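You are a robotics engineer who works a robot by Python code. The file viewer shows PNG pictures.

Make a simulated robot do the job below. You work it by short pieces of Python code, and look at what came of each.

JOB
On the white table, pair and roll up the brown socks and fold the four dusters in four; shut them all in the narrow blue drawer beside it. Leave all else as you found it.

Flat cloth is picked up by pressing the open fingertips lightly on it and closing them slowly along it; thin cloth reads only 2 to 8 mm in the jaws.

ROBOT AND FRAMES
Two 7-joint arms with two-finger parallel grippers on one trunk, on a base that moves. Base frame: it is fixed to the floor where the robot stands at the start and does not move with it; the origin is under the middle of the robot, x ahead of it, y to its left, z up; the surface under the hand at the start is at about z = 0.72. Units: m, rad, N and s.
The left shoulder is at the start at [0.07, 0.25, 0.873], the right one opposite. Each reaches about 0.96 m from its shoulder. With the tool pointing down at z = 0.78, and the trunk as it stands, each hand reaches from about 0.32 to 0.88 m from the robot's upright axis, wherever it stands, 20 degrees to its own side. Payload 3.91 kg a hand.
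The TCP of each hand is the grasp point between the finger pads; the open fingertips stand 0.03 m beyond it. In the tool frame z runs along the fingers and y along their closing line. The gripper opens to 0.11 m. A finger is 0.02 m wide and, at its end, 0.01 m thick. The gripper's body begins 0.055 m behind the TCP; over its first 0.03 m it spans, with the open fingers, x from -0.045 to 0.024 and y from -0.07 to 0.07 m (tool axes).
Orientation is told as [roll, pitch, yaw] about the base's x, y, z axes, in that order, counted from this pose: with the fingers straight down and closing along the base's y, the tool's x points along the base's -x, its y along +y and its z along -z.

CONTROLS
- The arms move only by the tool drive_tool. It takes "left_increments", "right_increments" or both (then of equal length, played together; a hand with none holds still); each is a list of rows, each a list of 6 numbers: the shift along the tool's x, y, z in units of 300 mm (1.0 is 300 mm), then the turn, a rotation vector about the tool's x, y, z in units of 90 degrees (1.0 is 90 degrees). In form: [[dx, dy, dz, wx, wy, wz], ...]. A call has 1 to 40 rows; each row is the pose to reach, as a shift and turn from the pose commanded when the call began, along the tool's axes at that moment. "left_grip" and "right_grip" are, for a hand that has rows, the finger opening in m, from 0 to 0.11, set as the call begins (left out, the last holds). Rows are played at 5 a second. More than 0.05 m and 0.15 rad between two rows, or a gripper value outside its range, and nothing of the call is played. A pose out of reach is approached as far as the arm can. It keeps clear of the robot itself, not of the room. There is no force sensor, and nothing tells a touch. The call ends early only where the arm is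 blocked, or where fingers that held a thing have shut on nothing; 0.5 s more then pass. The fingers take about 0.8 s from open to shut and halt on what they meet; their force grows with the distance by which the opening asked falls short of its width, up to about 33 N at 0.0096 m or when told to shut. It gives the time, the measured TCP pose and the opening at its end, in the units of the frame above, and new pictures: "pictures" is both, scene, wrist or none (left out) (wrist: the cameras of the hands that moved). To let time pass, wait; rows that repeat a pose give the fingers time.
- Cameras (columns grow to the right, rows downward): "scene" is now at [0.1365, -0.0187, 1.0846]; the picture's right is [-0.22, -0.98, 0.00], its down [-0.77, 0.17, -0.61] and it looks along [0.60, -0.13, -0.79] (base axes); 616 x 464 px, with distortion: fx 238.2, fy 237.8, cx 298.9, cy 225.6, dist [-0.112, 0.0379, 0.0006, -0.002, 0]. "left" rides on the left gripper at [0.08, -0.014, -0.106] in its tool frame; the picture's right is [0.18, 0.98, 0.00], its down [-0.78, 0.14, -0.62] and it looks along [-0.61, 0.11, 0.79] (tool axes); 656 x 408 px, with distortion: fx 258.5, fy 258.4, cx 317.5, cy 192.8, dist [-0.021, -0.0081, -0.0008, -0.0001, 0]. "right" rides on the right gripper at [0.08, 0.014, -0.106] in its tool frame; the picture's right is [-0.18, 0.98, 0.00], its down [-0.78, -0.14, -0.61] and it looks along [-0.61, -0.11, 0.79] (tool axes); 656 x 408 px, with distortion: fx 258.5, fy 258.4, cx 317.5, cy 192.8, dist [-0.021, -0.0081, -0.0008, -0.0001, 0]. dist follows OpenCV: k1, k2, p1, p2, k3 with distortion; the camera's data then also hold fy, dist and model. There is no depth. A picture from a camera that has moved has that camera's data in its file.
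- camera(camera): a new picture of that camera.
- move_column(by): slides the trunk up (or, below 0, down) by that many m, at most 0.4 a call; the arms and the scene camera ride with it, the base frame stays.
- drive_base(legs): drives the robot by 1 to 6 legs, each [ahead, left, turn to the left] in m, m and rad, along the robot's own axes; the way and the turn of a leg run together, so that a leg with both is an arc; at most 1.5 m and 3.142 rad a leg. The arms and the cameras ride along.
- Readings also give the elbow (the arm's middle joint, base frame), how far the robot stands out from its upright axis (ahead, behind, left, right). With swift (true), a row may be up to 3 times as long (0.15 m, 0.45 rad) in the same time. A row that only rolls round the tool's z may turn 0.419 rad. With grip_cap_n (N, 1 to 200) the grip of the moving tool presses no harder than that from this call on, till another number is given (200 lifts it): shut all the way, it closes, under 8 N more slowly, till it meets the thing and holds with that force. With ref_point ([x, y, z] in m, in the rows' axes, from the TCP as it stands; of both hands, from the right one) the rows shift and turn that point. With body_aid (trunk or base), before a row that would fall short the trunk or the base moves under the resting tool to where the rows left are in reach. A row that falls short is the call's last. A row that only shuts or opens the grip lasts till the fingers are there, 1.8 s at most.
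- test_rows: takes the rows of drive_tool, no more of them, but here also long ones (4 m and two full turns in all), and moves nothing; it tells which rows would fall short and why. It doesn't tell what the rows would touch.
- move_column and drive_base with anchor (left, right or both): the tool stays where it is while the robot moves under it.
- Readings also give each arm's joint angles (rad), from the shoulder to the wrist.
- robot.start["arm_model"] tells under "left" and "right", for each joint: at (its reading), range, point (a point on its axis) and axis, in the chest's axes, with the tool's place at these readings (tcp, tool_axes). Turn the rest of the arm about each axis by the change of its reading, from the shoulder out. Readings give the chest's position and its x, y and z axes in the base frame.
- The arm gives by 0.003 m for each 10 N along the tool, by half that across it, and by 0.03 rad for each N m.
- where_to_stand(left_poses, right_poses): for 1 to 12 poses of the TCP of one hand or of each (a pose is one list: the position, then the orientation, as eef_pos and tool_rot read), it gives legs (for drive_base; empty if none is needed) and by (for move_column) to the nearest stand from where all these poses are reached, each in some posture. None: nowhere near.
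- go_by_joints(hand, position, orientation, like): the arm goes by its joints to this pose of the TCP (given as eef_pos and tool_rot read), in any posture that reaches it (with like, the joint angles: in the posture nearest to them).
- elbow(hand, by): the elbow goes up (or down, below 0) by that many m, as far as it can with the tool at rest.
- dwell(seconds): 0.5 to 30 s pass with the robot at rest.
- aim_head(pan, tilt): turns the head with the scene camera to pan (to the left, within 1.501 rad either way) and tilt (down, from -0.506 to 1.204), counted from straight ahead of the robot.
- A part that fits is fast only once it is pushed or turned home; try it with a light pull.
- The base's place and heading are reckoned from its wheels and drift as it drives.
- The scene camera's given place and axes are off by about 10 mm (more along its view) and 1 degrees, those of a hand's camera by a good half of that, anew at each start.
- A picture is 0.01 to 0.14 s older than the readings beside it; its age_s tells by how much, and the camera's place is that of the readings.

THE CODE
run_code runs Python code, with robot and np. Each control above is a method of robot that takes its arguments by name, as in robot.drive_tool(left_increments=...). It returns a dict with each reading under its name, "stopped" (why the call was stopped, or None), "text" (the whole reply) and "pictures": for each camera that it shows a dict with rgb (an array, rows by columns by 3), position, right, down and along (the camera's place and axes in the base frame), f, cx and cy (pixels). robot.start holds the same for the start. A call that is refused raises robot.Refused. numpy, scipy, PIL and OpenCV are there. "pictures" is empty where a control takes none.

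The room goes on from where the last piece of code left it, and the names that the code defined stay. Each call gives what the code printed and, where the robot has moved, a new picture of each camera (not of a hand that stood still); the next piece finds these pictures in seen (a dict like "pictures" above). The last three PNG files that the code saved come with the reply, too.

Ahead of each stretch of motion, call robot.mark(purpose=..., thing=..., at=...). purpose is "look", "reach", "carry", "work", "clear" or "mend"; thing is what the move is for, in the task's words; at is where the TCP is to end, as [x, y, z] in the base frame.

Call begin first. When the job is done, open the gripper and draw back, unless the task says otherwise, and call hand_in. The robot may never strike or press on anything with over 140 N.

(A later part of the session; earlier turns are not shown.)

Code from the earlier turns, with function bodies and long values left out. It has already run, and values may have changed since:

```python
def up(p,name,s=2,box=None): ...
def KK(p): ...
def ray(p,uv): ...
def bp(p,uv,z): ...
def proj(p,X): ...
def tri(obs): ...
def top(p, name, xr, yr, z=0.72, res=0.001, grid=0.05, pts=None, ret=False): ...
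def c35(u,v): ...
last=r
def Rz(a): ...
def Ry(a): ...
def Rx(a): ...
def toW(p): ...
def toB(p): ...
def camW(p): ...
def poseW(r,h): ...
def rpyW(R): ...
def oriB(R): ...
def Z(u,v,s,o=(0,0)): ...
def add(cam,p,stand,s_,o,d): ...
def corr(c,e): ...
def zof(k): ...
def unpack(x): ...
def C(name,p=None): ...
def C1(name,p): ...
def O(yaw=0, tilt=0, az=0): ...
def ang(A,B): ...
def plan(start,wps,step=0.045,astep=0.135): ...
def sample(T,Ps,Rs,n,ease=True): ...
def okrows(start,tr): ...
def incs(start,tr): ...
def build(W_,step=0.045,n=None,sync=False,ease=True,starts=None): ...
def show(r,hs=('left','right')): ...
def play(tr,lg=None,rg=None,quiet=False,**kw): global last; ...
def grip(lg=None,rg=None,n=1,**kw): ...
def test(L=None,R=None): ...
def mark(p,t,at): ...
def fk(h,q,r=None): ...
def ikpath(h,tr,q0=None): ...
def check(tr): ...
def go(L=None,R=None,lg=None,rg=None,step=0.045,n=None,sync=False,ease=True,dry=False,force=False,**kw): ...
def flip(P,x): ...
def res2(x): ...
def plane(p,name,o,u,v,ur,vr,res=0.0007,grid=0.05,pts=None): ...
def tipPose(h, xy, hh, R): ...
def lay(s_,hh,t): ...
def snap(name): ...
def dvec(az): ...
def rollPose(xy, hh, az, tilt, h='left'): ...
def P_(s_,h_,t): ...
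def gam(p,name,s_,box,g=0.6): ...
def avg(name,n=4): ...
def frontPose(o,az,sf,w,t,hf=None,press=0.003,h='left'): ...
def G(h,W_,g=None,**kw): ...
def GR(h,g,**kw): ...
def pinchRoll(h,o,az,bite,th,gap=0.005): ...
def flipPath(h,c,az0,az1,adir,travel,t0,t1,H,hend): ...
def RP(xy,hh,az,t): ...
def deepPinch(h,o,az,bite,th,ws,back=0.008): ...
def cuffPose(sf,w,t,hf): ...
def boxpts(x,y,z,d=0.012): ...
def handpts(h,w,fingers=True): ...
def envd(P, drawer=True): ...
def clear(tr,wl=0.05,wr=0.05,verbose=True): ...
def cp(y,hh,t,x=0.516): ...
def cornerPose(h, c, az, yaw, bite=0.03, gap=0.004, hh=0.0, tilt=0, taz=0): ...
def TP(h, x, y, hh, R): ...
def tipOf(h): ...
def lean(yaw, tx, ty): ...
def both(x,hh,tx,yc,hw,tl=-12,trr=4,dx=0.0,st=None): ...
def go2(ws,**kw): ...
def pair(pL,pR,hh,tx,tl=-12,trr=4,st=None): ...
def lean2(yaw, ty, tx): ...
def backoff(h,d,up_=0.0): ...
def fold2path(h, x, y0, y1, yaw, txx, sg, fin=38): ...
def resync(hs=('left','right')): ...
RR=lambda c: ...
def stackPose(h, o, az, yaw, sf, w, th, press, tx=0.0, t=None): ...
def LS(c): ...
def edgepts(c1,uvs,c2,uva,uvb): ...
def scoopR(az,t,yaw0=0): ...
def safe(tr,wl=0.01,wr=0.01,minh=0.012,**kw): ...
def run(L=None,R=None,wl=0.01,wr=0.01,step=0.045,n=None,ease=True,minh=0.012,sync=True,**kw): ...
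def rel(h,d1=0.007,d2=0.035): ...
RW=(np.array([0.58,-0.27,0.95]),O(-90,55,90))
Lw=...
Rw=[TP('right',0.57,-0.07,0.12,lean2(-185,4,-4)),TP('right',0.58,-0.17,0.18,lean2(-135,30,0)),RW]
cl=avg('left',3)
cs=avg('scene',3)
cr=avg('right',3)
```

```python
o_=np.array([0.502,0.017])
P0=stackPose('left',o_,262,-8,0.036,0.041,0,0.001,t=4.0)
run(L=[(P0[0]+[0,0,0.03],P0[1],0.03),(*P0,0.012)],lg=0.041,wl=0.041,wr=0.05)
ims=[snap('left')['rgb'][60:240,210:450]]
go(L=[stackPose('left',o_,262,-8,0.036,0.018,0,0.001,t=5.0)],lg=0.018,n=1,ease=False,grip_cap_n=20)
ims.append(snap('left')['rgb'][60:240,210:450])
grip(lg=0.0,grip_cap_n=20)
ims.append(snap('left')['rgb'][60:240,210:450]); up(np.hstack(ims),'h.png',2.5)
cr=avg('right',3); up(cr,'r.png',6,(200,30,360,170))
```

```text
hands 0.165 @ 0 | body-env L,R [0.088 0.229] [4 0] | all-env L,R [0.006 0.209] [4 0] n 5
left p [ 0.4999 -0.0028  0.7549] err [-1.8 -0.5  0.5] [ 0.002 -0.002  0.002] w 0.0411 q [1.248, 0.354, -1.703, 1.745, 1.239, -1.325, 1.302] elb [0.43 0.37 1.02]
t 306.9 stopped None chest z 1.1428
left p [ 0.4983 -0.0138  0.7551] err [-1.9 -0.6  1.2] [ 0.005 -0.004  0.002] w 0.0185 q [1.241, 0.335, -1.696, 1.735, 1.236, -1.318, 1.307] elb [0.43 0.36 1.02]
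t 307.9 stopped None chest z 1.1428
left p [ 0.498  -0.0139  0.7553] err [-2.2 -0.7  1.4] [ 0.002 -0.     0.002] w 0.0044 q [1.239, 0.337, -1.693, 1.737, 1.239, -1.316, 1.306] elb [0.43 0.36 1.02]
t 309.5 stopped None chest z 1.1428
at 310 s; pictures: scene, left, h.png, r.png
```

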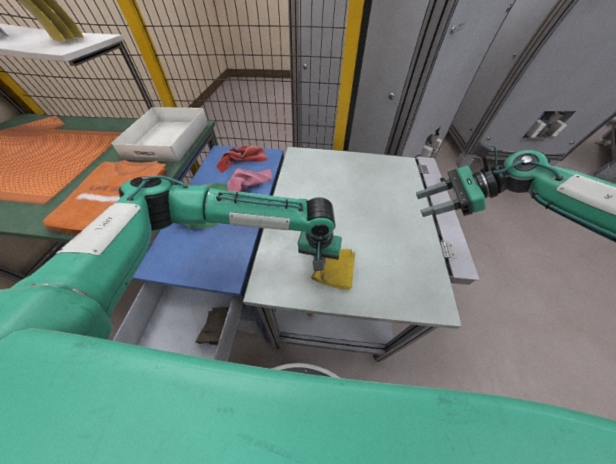

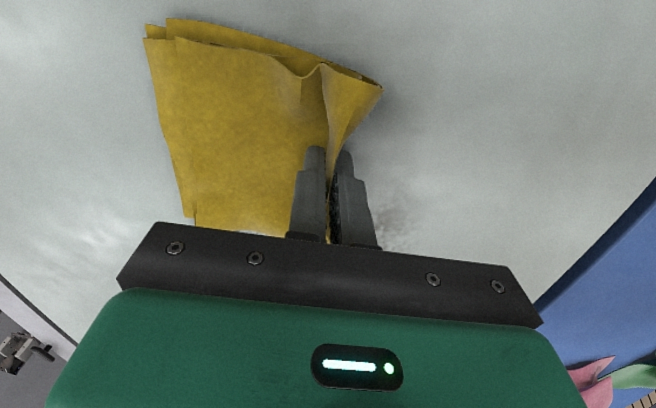

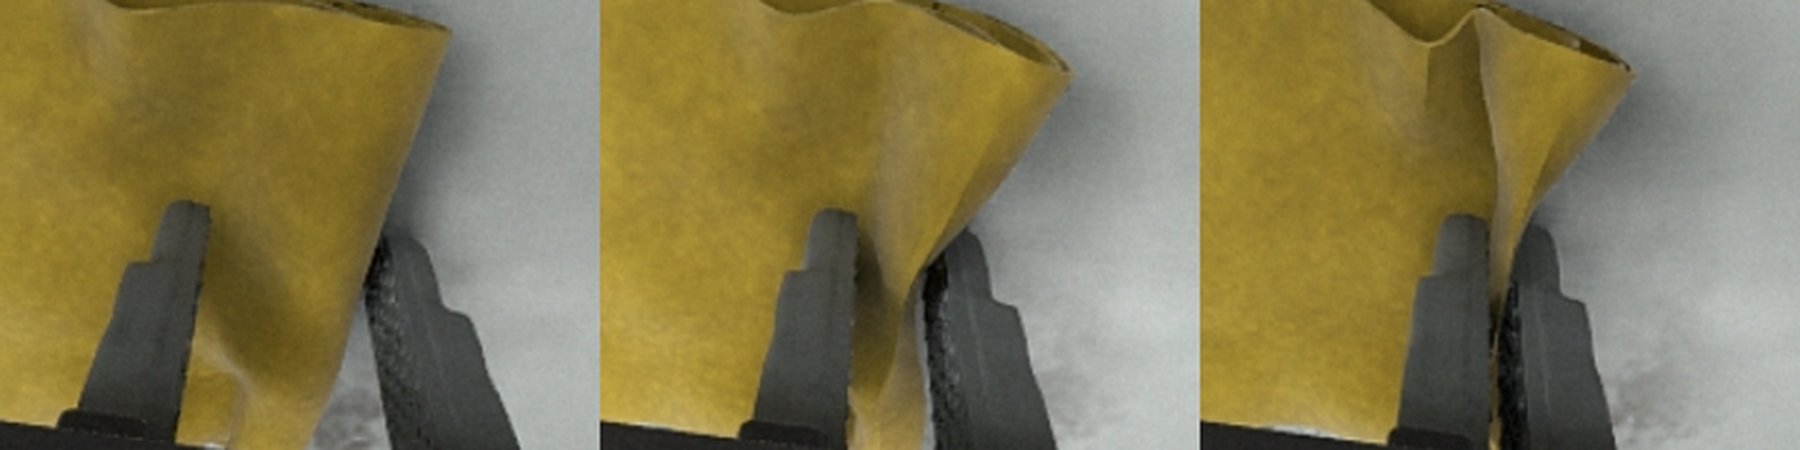

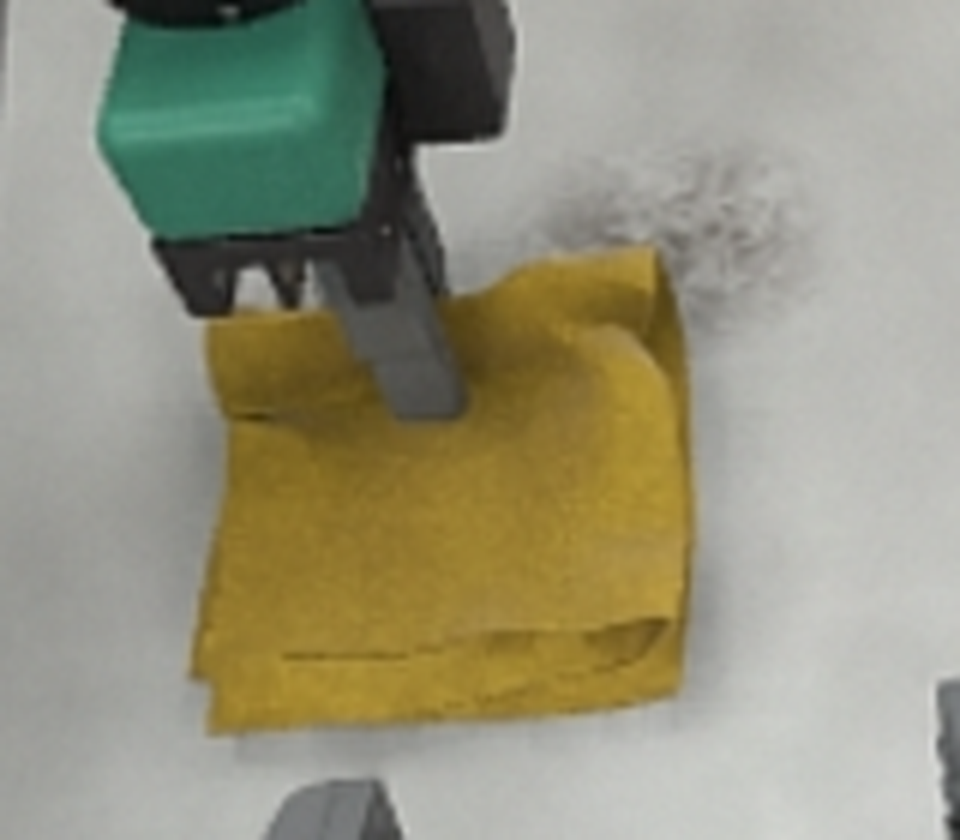

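```python
t0=tipOf('left')
Lw=[(*TP('left',t0[0],t0[1]-0.008,0.045,lean2(-7,-8,0)),0.025),(*TP('left',0.495,0.0,0.125,lean2(-5,-5,0)),0.04),TP('left',0.42,0.20,0.165,lean2(-2,-3,0)),TP('left',0.325,0.43,0.14,lean2(0,0,-4)),(*TP('left',0.318,0.47,0.06,lean2(0,2,0)),0.035)]
mark('carry','folded yellow duster into the blue drawer',TP('left',0.318,0.40,-0.13,lean2(0,20,0))[0])
run(L=Lw,wr=0.05)
cs=snap('scene'); cl=snap('left')
up(cs,'s.png',6,(90,230,260,370)); up(cl,'l.png',2)
```

```text
hands 0.161 @ 3 | body-env L,R [0.093 0.229] [0 0] | all-env L,R [0.013 0.209] [0 0] n 21
left p [0.3182 0.4613 0.8144] err [-1.4 -1.7  0.9] [ 0.     0.003 -0.003] w 0.0044 q [1.196, 1.712, -1.689, 2.313, 1.234, -1.203, 0.663] elb [0.04 0.65 1.15]
t 314.7 stopped None chest z 1.1408
at 316 s; pictures: scene, left, s.png, l.png
```

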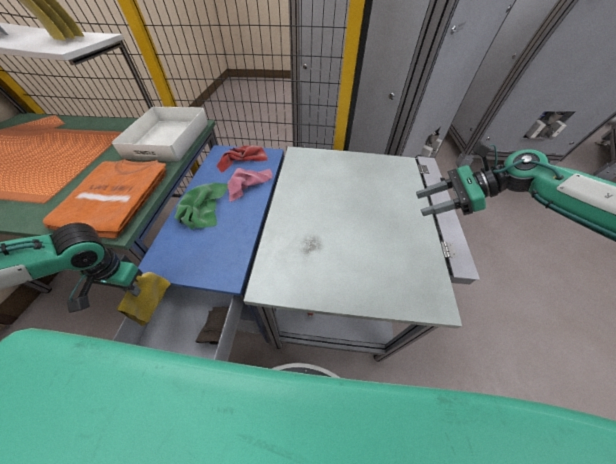

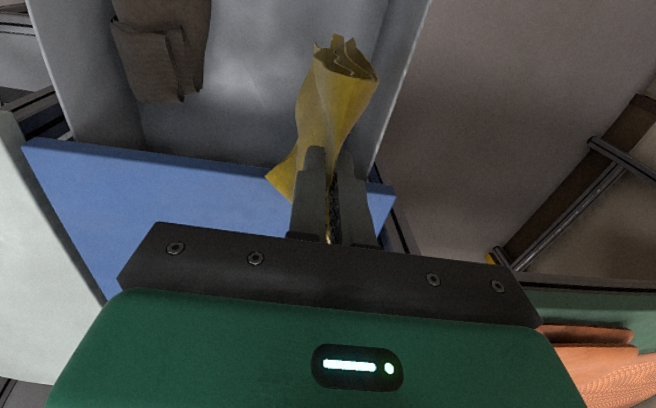

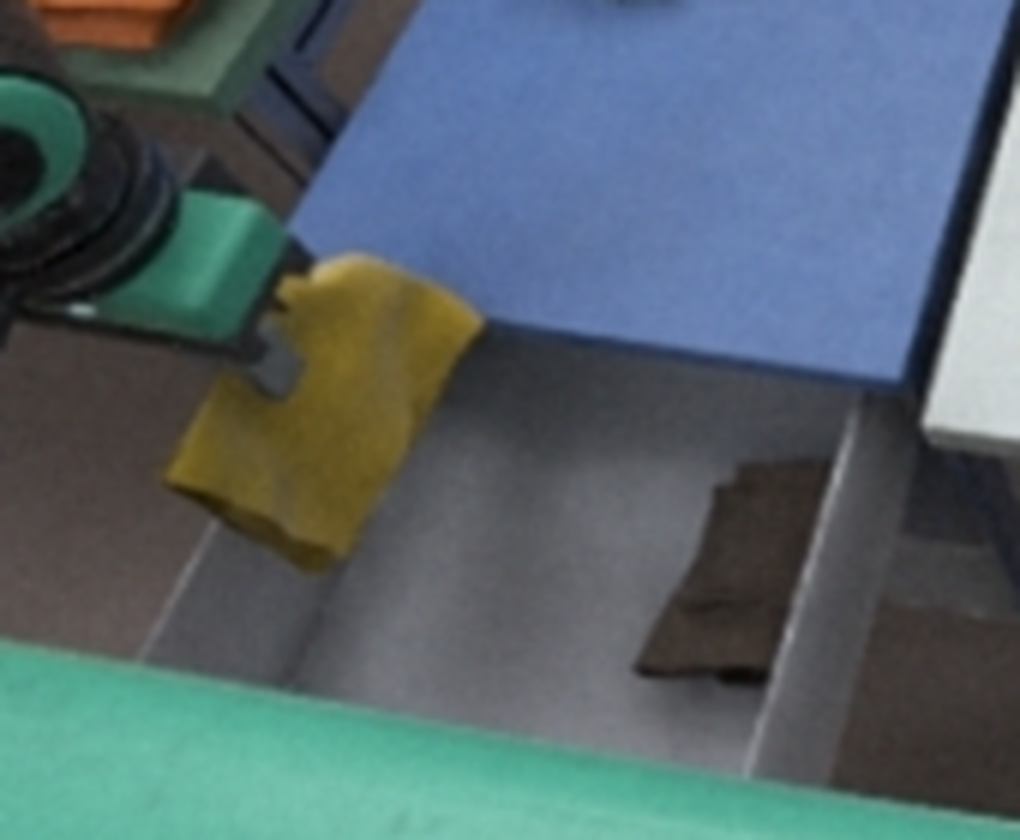

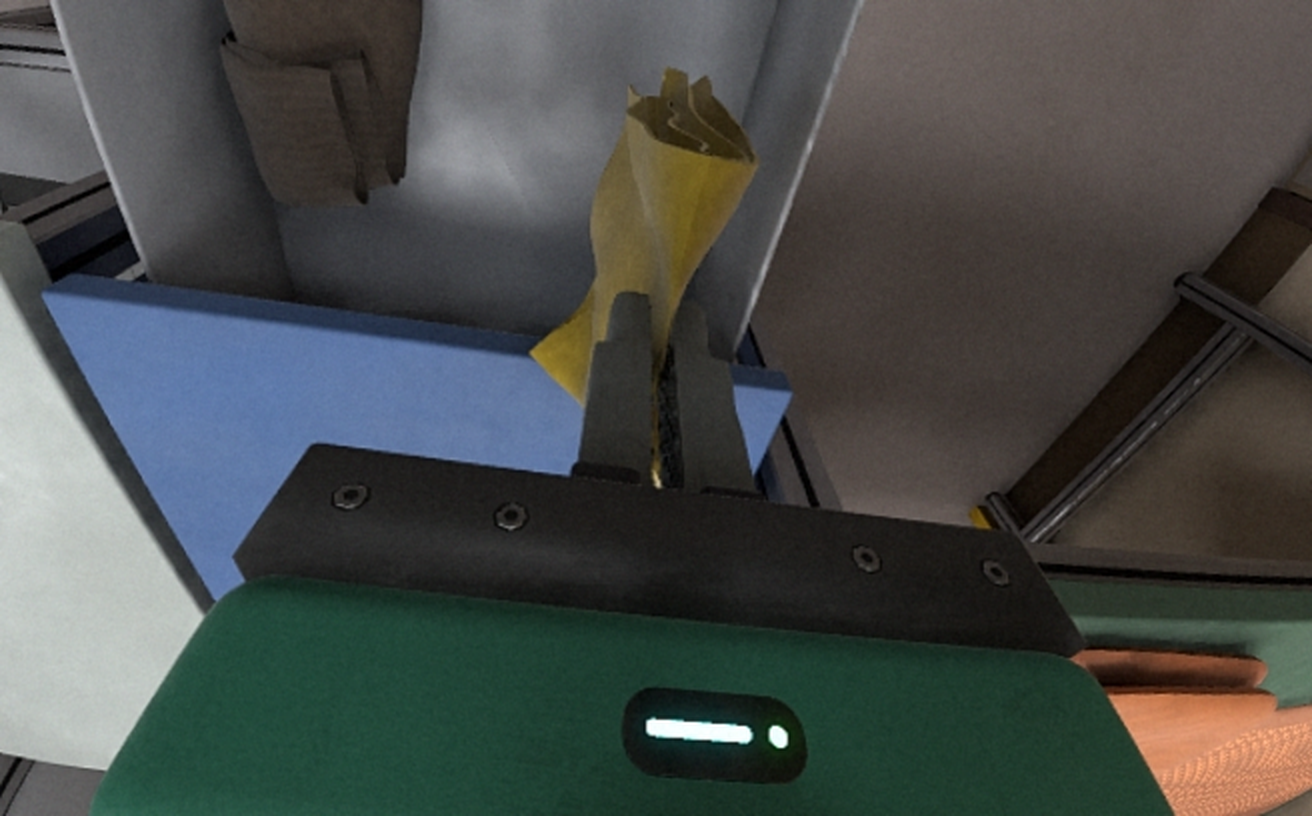

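```python
so=(90,230)
print('far low',tri([(LS(cl),Z(530,352,2)),(cs,Z(485,322,6,so))]))
print('near top',tri([(LS(cl),Z(757,163,2)),(cs,Z(165,480,6,so))]))
print('near low',tri([(LS(cl),Z(630,87,2)),(cs,Z(345,555,6,so))]), tri([(LS(cl),Z(675,68,2)),(cs,Z(312,572,6,so))]))
print('cab corners',tri([(LS(cl),Z(43,293,2)),(cs,Z(905,382,6,so))]), bp(LS(cl),Z(792,393,2),0.7145), bp(LS(cl),Z(43,293,2),0.7145))
print('left wall top',bp(LS(cl),Z(865,0,2),0.683),bp(LS(cl),Z(745,325,2),0.683),'right',bp(LS(cl),Z(55,0,2),0.683),bp(LS(cl),Z(148,278,2),0.683))
print('floor edges',bp(LS(cl),Z(775,10,2),0.571),bp(LS(cl),Z(295,298,2),0.571))
print(tipOf('left'))
```

```text
far low (array([0.3814, 0.4268, 0.7103]), [array([0.4, 1.8]), array([0.1, 0.5])])
near top (array([0.2639, 0.4794, 0.7942]), [array([-0.1,  0.4]), array([-0. ,  0.1])])
near low (array([0.2672, 0.4544, 0.6943]), [array([ 0.1, -0.5]), array([ 0. , -0.1])]) (array([0.2586, 0.4699, 0.6891]), [array([ 0.3, -0.9]), array([ 0.1, -0.2])])
cab corners (array([0.3843, 0.2103, 0.7055]), [array([-0.1, -0.3]), array([-0. , -0.1])]) [0.3807 0.5539 0.7145] [0.3782 0.2207 0.7145]
left wall top [0.2265 0.5331 0.683 ] [0.3646 0.5311 0.683 ] right [0.271  0.2444 0.683 ] [0.3843 0.2415 0.683 ]
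floor edges [0.2338 0.53   0.571 ] [0.4568 0.2421 0.571 ]
[0.318 0.47  0.06 ]
at 316 s; pictures: none, as the robot has not moved
```

```python
FL=-0.1435
Lw=[(*TP('left',0.301,0.478,0.04,lean2(0,2,-2)),0.025),(*TP('left',0.301,0.505,FL+0.115,lean2(0,3,-2)),0.035)]
run(L=Lw,wr=0.05)
cl=snap('left'); up(cl,'l0.png',1.5)
Lw=[(*TP('left',0.303,0.488,FL+0.085,lean2(0,6,-1)),0.018),(*TP('left',0.309,0.448,FL+0.052,lean2(0,17,0)),0.025),(*TP('left',0.313,0.405,FL+0.018,lean2(0,30,0)),0.02)]
run(L=Lw,wr=0.05)
cs=avg('scene',2); cl=avg('left',2)
up(cs,'s.png',6,(90,230,260,370)); up(cl,'l.png',2)
```

```text
hands 0.66 @ 0 | body-env L,R [0.067 0.229] [4 0] | all-env L,R [0.023 0.209] [4 0] n 5
left p [0.3021 0.497  0.7256] err [-1.5 -0.4  0.7] [-0.     0.003  0.002] w 0.0044 q [1.056, 1.641, -1.805, 2.145, 1.112, -1.0, 0.658] elb [0.06 0.65 1.14]
t 317.1 stopped None chest z 1.1408
hands 0.517 @ 8 | body-env L,R [0.023 0.229] [8 0] | all-env L,R [0.018 0.209] [8 0] n 9
left p [0.3134 0.3839 0.625 ] err [-1.2 -0.1  1. ] [-0.002  0.001 -0.002] w 0.0044 q [0.958, 1.033, -2.007, 2.073, 0.606, -1.499, 1.426] elb [0.25 0.58 1.01]
t 321.0 stopped None chest z 1.1418
at 321 s; pictures: scene, left, l0.png, s.png, l.png
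```

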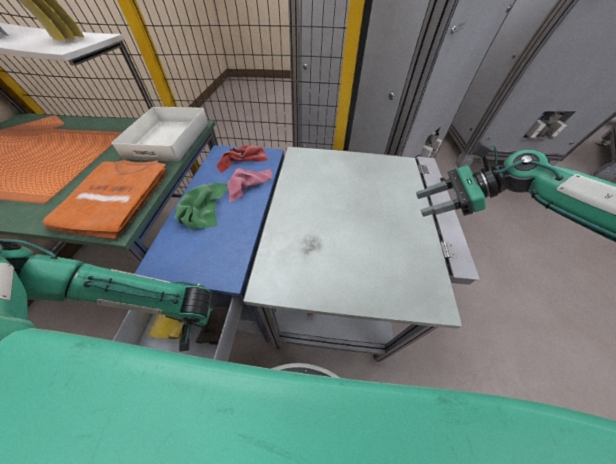

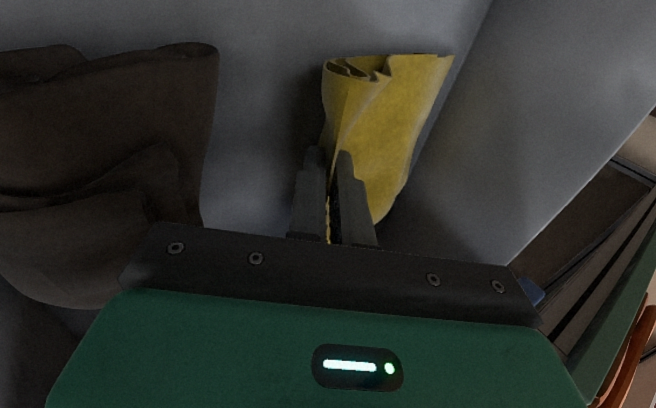

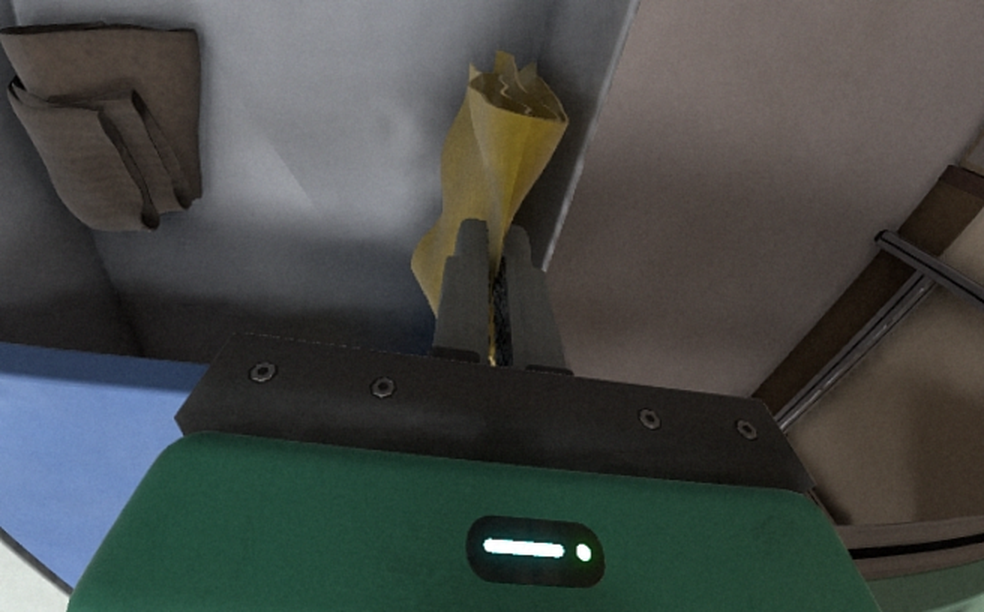

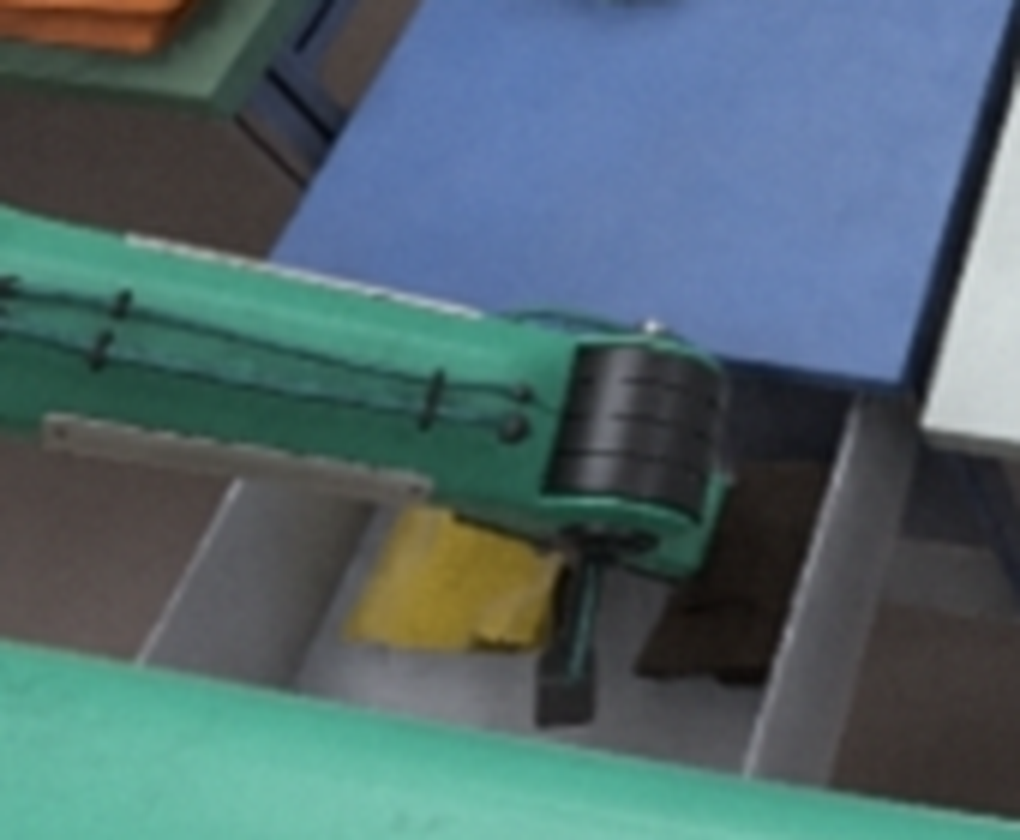

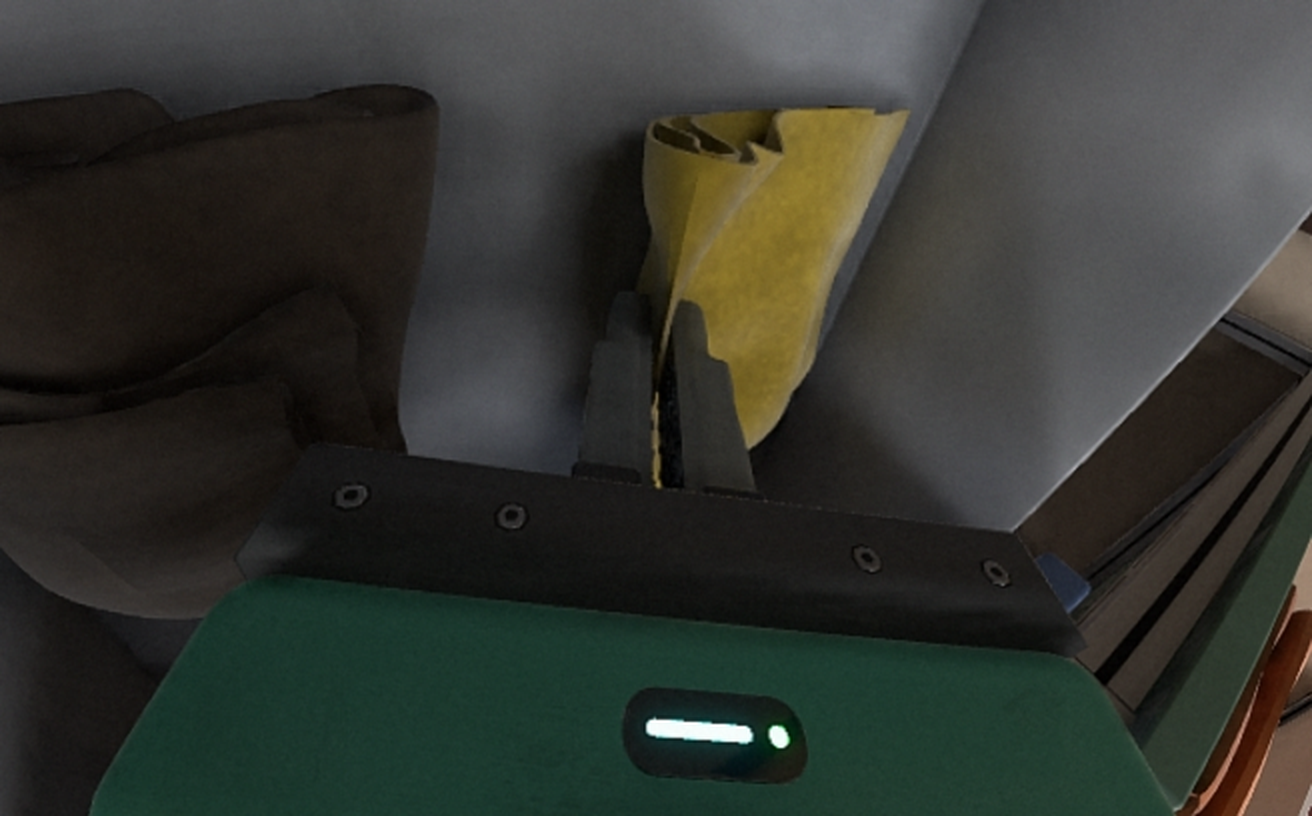

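```python
mark('clear','folded yellow duster',(0.33,0.40,0.80))
Lw=[(*TP('left',0.313,0.400,FL+0.024,lean2(0,30,0)),0.005),(*TP('left',0.313,0.378,FL+0.056,lean2(0,27,0)),0.018),(*TP('left',0.315,0.38,FL+0.12,lean2(0,14,0)),0.035),TP('left',0.33,0.39,0.07,lean2(-5,0,0))]
run(L=Lw,wl=0.022,wr=0.05,lg=0.022,ease=False)
cs=avg('scene',3); cl=avg('left',3)
up(cs,'s.png',8,(120,270,250,370)); up(cl,'l.png',3,(170,0,560,220)); top(LS(cl),'tl.png',(0.22,0.42),(0.23,0.55),z=0.58,res=0.0004,grid=0.02)
```

```text
hands 0.495 @ 3 | body-env L,R [0.022 0.229] [2 0] | all-env L,R [0.018 0.209] [0 0] n 8
left p [0.3288 0.3831 0.8238] err [-2.8 -0.9  0.3] [ 0.002 -0.002  0.   ] w 0.0226 q [1.262, 1.557, -1.73, 2.407, 1.206, -1.265, 0.819] elb [0.09 0.65 1.13]
t 323.7 stopped None chest z 1.1426
at 324 s; pictures: scene, left, s.png, l.png, tl.png
```

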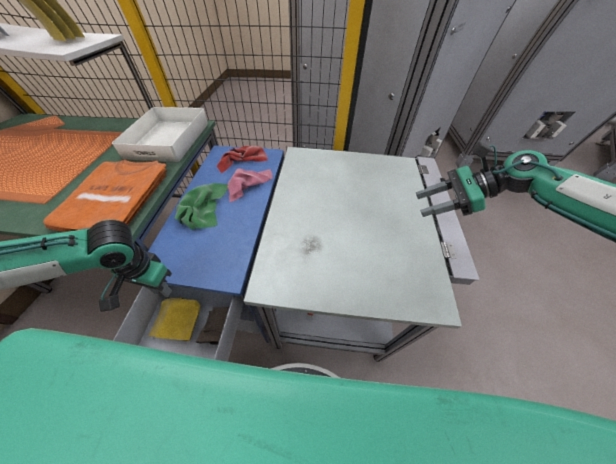

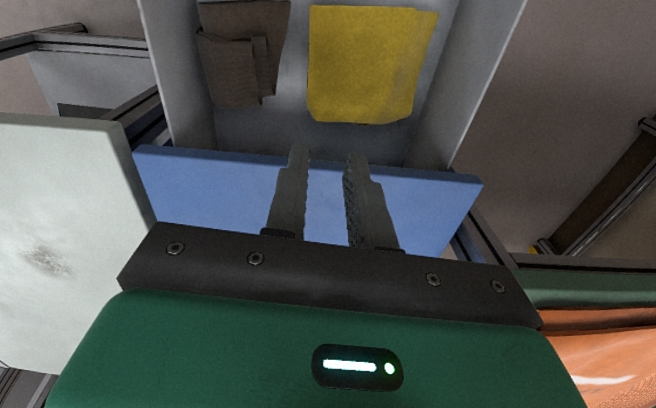

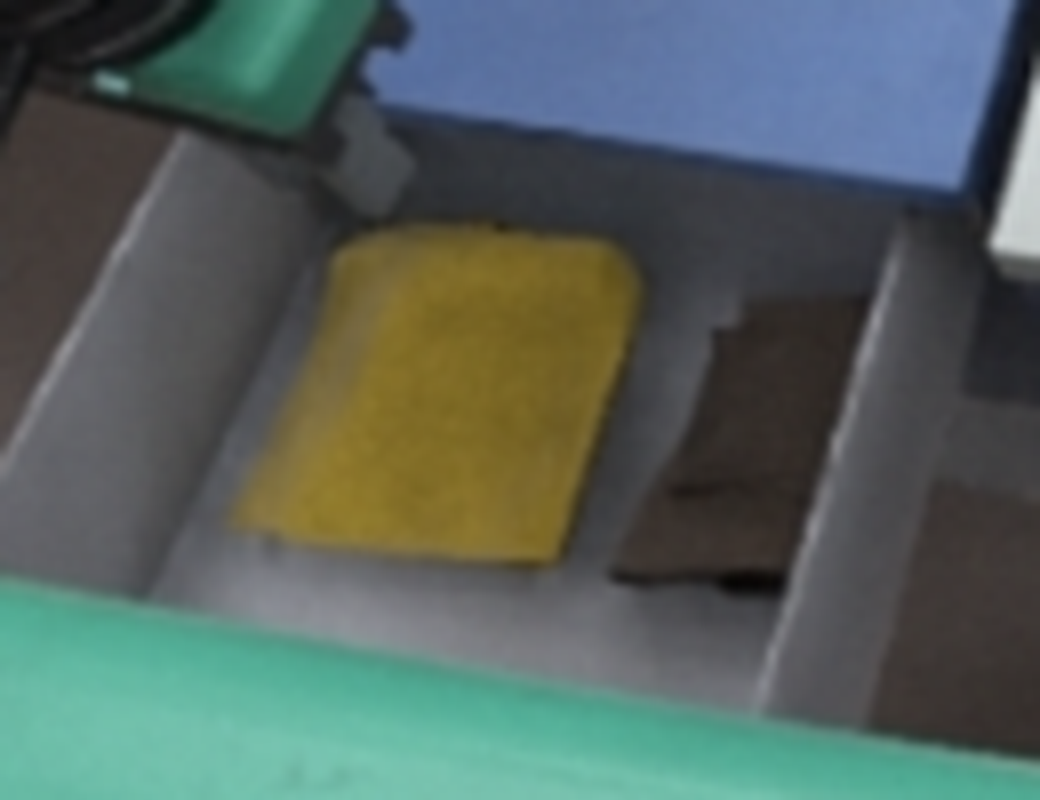

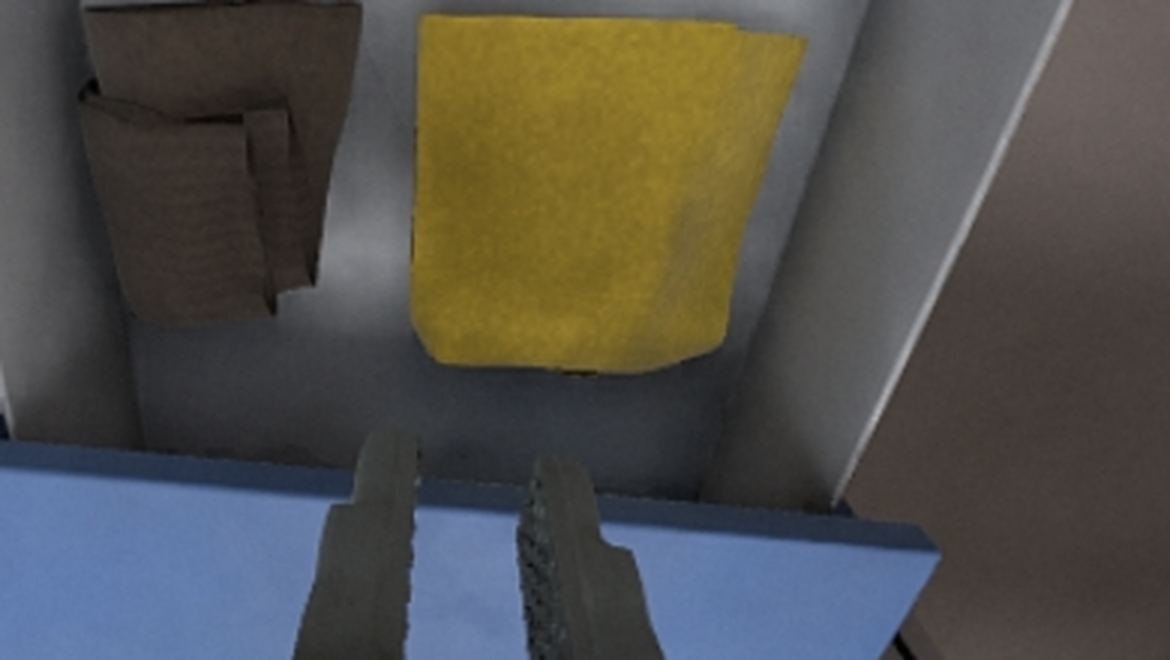

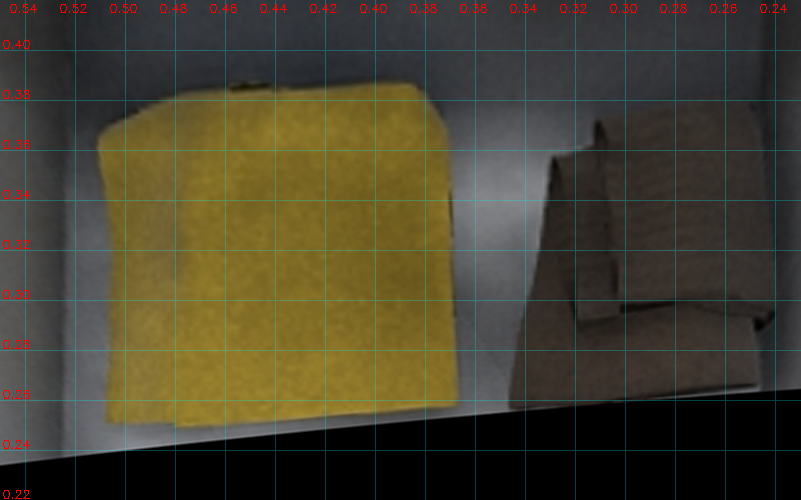

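```python
mark('reach','corner of the green duster',(0.618,0.365,0.755))
run(L=[TP('left',0.47,0.38,0.09,lean2(-14,0,0)),TP('left',0.612,0.368,0.075,O(-23,0,0))],wl=0.034,wr=0.05,lg=0.034)
cs=avg('scene',3); cl=avg('left',3)
up(cl,'l.png',2); top(cl,'tl.png',(0.55,0.85),(0.28,0.56),z=0.726,res=0.0004,grid=0.02)
```

```text
hands 0.521 @ 7 | body-env L,R [0.165 0.229] [0 0] | all-env L,R [0.082 0.209] [7 0] n 8
left p [0.6121 0.3608 0.8297] err [-1.5 -1.2  1.2] [-0.003 -0.002 -0.004] w 0.0344 q [1.417, 0.972, -1.662, 1.616, 1.47, -1.353, 0.255] elb [0.31 0.57 1.1 ]
t 326.5 stopped None chest z 1.1407
at 326 s; pictures: scene, left, l.png, tl.png
```

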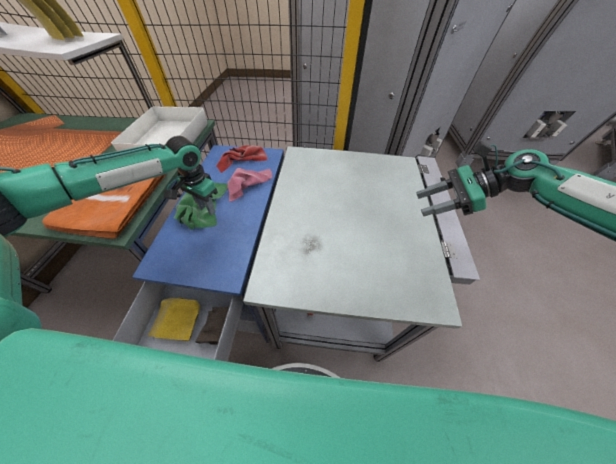

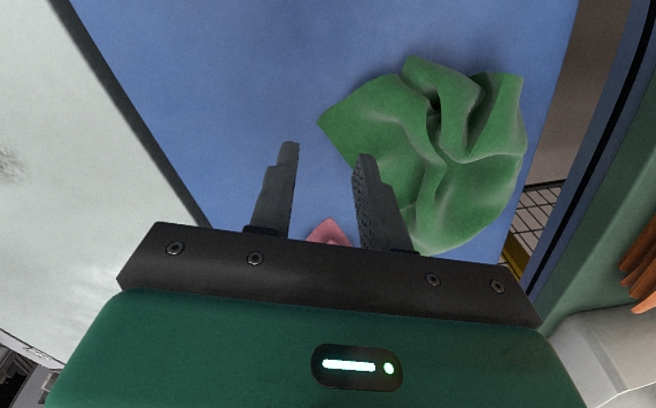

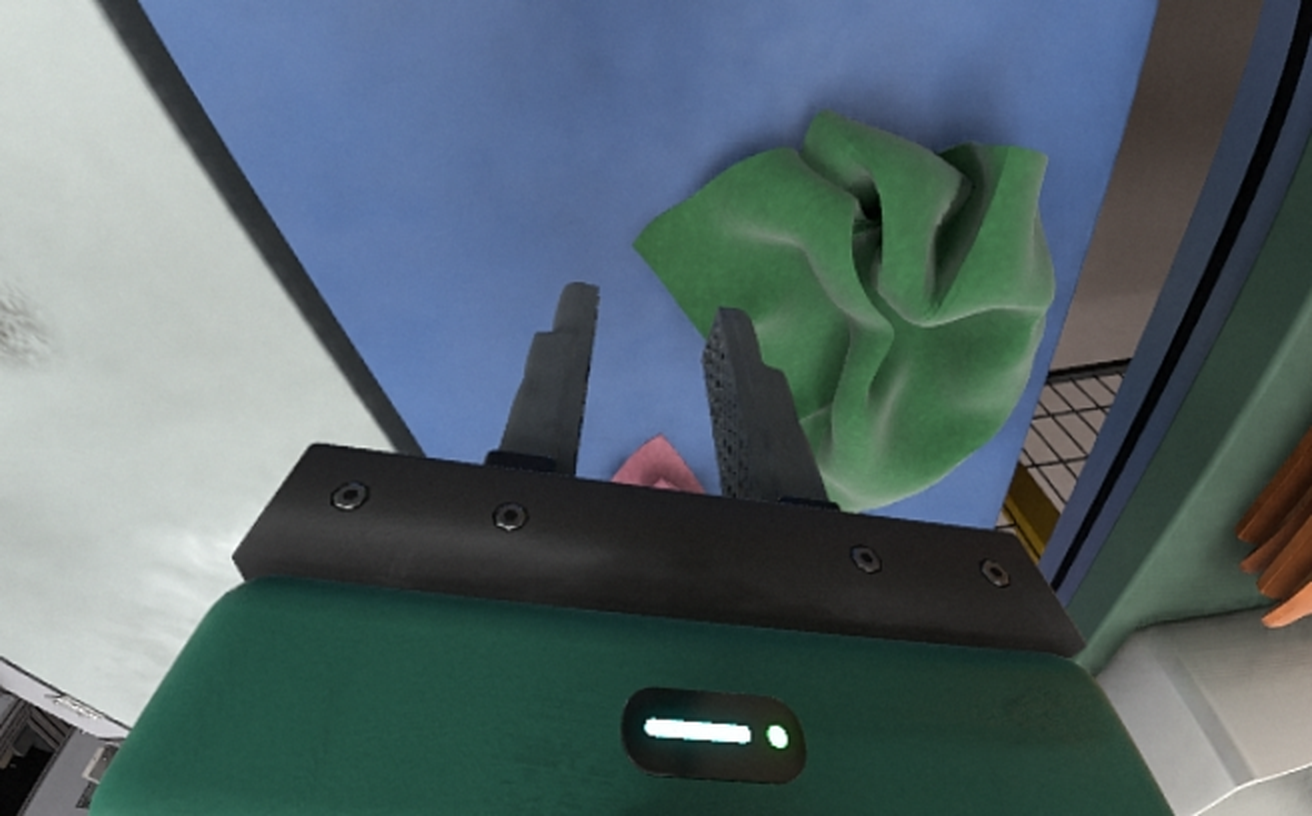

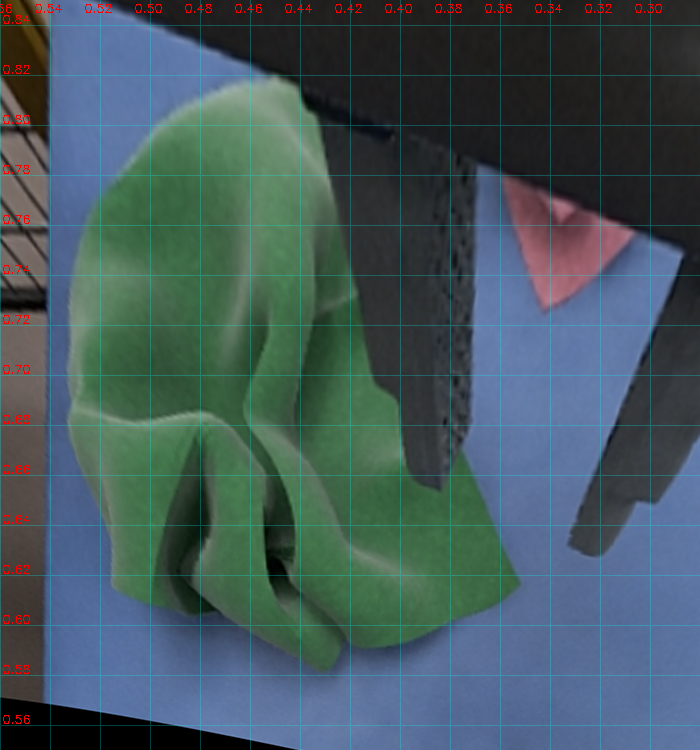

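```python
pa,Ra=cornerPose('left',(0.6175,0.352),70,-20,bite=0.034,gap=0.003,hh=-0.0025)
run(L=[(pa+[0,0,0.022],Ra,0.03),(pa,Ra,0.01)],lg=0.037,wl=0.037,wr=0.05)
im0=snap('left')['rgb'][60:240,210:450]
grip(lg=0.0,grip_cap_n=20)
up(np.hstack([im0,snap('left')['rgb'][60:240,210:450]]),'h.png',3)
if last['left_gripper_width']>0.0012:
    Lw=[(pa+[0.006,0.012,0.06],Ra,0.035),(np.array([0.635,0.37,0.94]),O(-35,8,280)),(np.array([0.60,0.24,1.08]),O(-62,20,285)),(np.array([0.565,0.09,1.115]),O(-85,28,290)),(np.array([0.56,0.06,1.115]),O(-90,30,290),0.015)]
    mark('carry','green duster to the white table',Lw[-1][0])
    run(L=Lw,R=[(np.array([0.585,-0.20,0.935]),O(-90,63,90))],wr=0.05)
    cs=snap('scene'); cr=snap('right'); cl=snap('left')
    up(cs,'s.png',7,(265,125,420,245)); up(cr,'r.png',3,(150,0,480,200))
```

```text
hands 0.522 @ 0 | body-env L,R [0.09  0.229] [5 0] | all-env L,R [0.005 0.209] [5 0] n 6
left p [0.6217 0.3658 0.7529] err [-1.1 -0.7  1.9] [ 0.005 -0.002  0.002] w 0.0374 q [1.307, 0.908, -1.695, 1.492, 1.421, -1.229, 0.274] elb [0.32 0.55 1.07]
t 328.0 stopped None chest z 1.1421
left p [0.6214 0.3655 0.7531] err [-1.4 -1.1  2.1] [ 0.007 -0.002  0.002] w 0.0026 q [1.307, 0.908, -1.693, 1.496, 1.417, -1.229, 0.278] elb [0.32 0.55 1.07]
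t 329.8 stopped None chest z 1.1421
hands 0.261 @ 16 | body-env L,R [0.1   0.204] [ 0 16] | all-env L,R [0.015 0.196] [ 0 16] n 17
left p [0.5579 0.0576 1.1155] err [-2.1 -2.4  0.5] [ 0.002 -0.004  0.   ] w 0.0026 q [1.686, 0.672, -1.339, 1.902, 1.731, -1.304, -0.307] elb [0.39 0.48 1.18]
right p [ 0.5839 -0.1995  0.9368] err [-1.1  0.5  1.8] [-0.002 -0.001 -0.001] w 0.0503 q [1.255, 1.033, -1.45, 1.717, -0.689, 0.902, -1.349] elb [ 0.28 -0.59  1.08]
t 334.0 stopped None chest z 1.1426
at 336 s; pictures: scene, right, left, h.png, s.png, r.png
```

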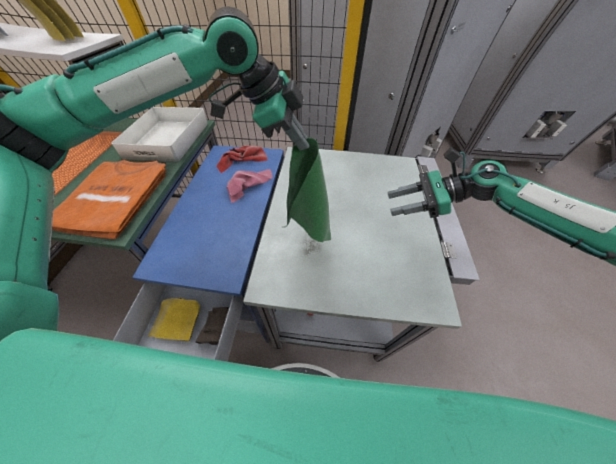

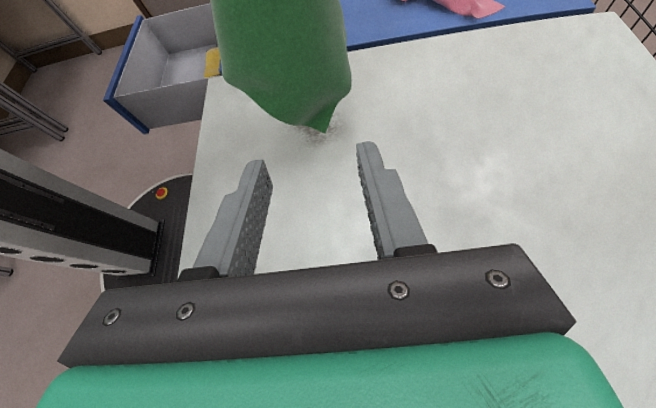

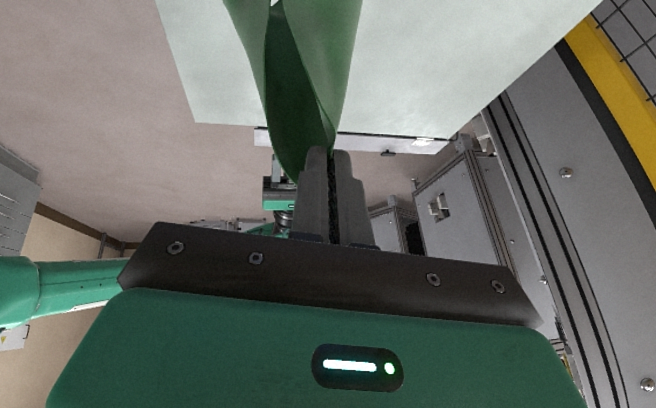

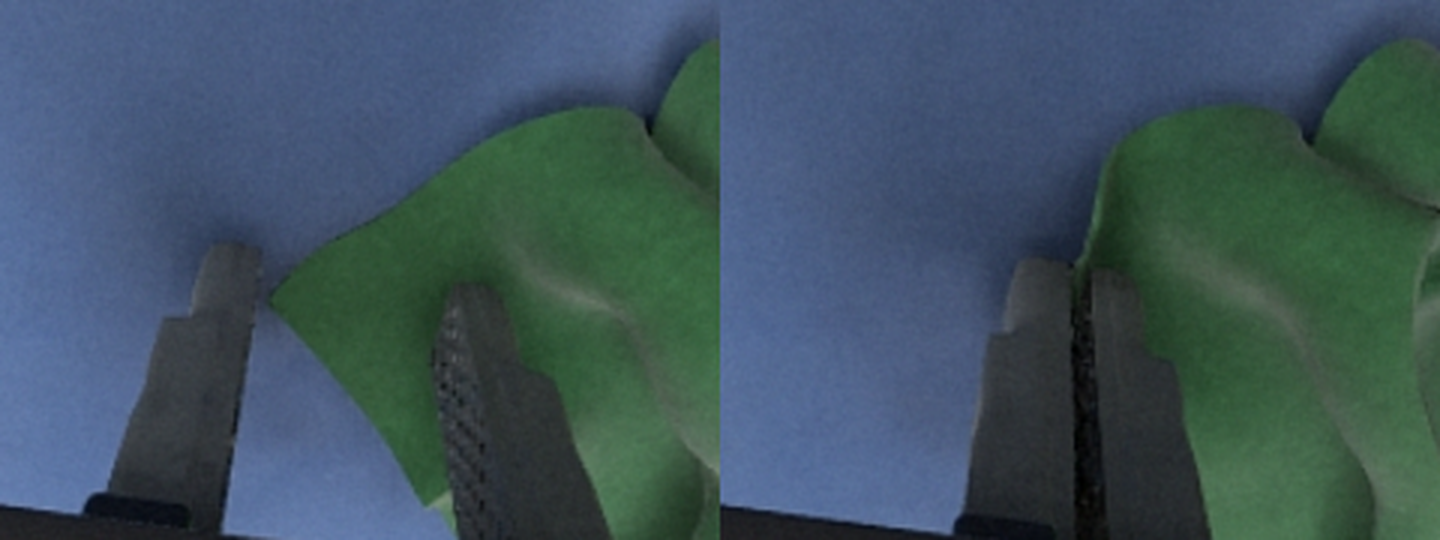

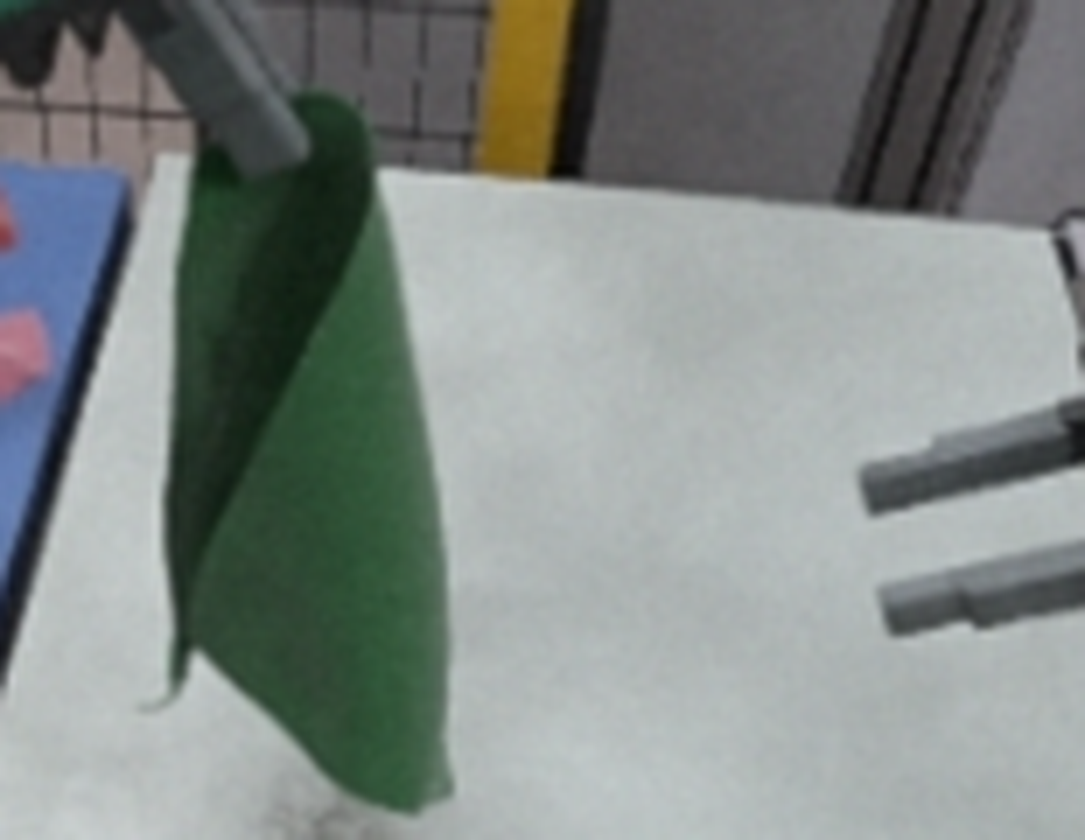

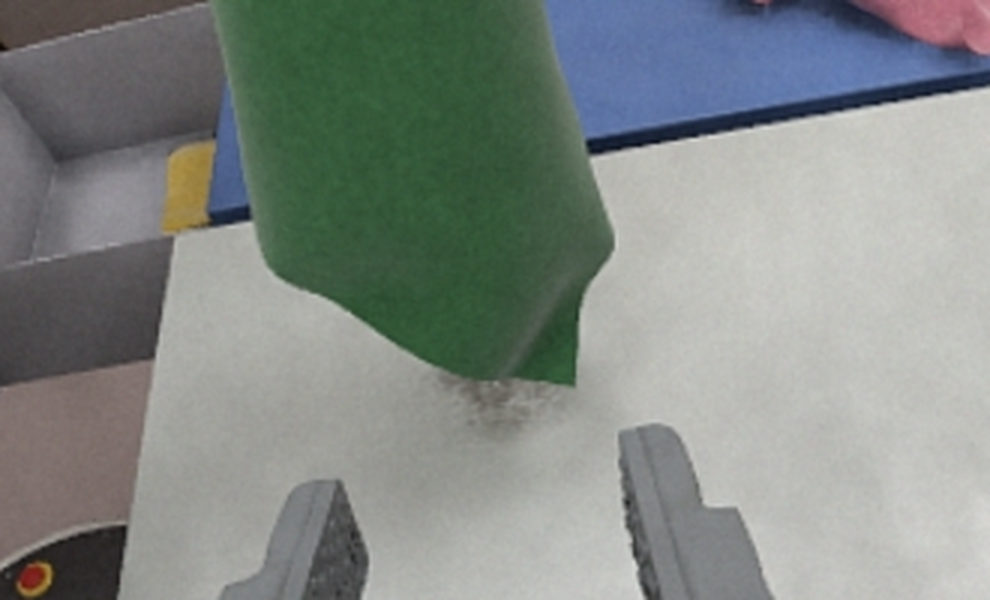

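```python
cs=snap('scene'); cl=snap('left'); cr=snap('right')
gam(cs,'s.png',9,(270,125,350,250),0.7); gam(cl,'l.png',5,(200,0,380,200),0.7)
tip=tipOf('left'); tip=np.array([tip[0],tip[1],tip[2]+0.7145]); print(tip)
so=(265,125)
for nm,uv in (('C',(195,645)),('B',(140,710))):
    for z in (0.82,0.84,0.86,0.88,0.9):
        X=np.ravel(bp(cs,Z(*uv,7,so),z)); print(nm,np.round(X,3),round(np.linalg.norm(X-tip),3),np.round(proj(LS(cl),X)),np.round(proj(cr,X)))
print('D',tri([(cs,Z(452,795,7,so)),(cr,Z(575,385,3,(150,0)))]))
```

```text
[0.5635 0.0519 1.08  ]
C [0.595 0.084 0.82 ] 0.264 [341. -98.] [319.  40.]
C [0.578 0.081 0.84 ] 0.242 [325. -89.] [304.  30.]
C [0.561 0.078 0.86 ] 0.222 [308. -79.] [287.  18.]
C [0.544 0.076 0.88 ] 0.202 [288. -68.] [268.   6.]
C [0.527 0.073 0.9  ] 0.185 [267. -55.] [248.  -8.]
B [0.557 0.102 0.82 ] 0.265 [ 305. -134.] [291.  38.]
B [0.542 0.098 0.84 ] 0.245 [ 287. -124.] [277.  28.]
B [0.526 0.095 0.86 ] 0.227 [ 267. -113.] [260.  17.]
B [0.511 0.091 0.88 ] 0.211 [ 246. -101.] [242.   5.]
B [0.495 0.088 0.9  ] 0.196 [223. -88.] [221.  -9.]
D (array([ 0.5971, -0.0244,  0.7471]), [array([-2.3, -4.2]), array([-6.2,  9.1])])
at 338 s; pictures: s.png, l.png
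```

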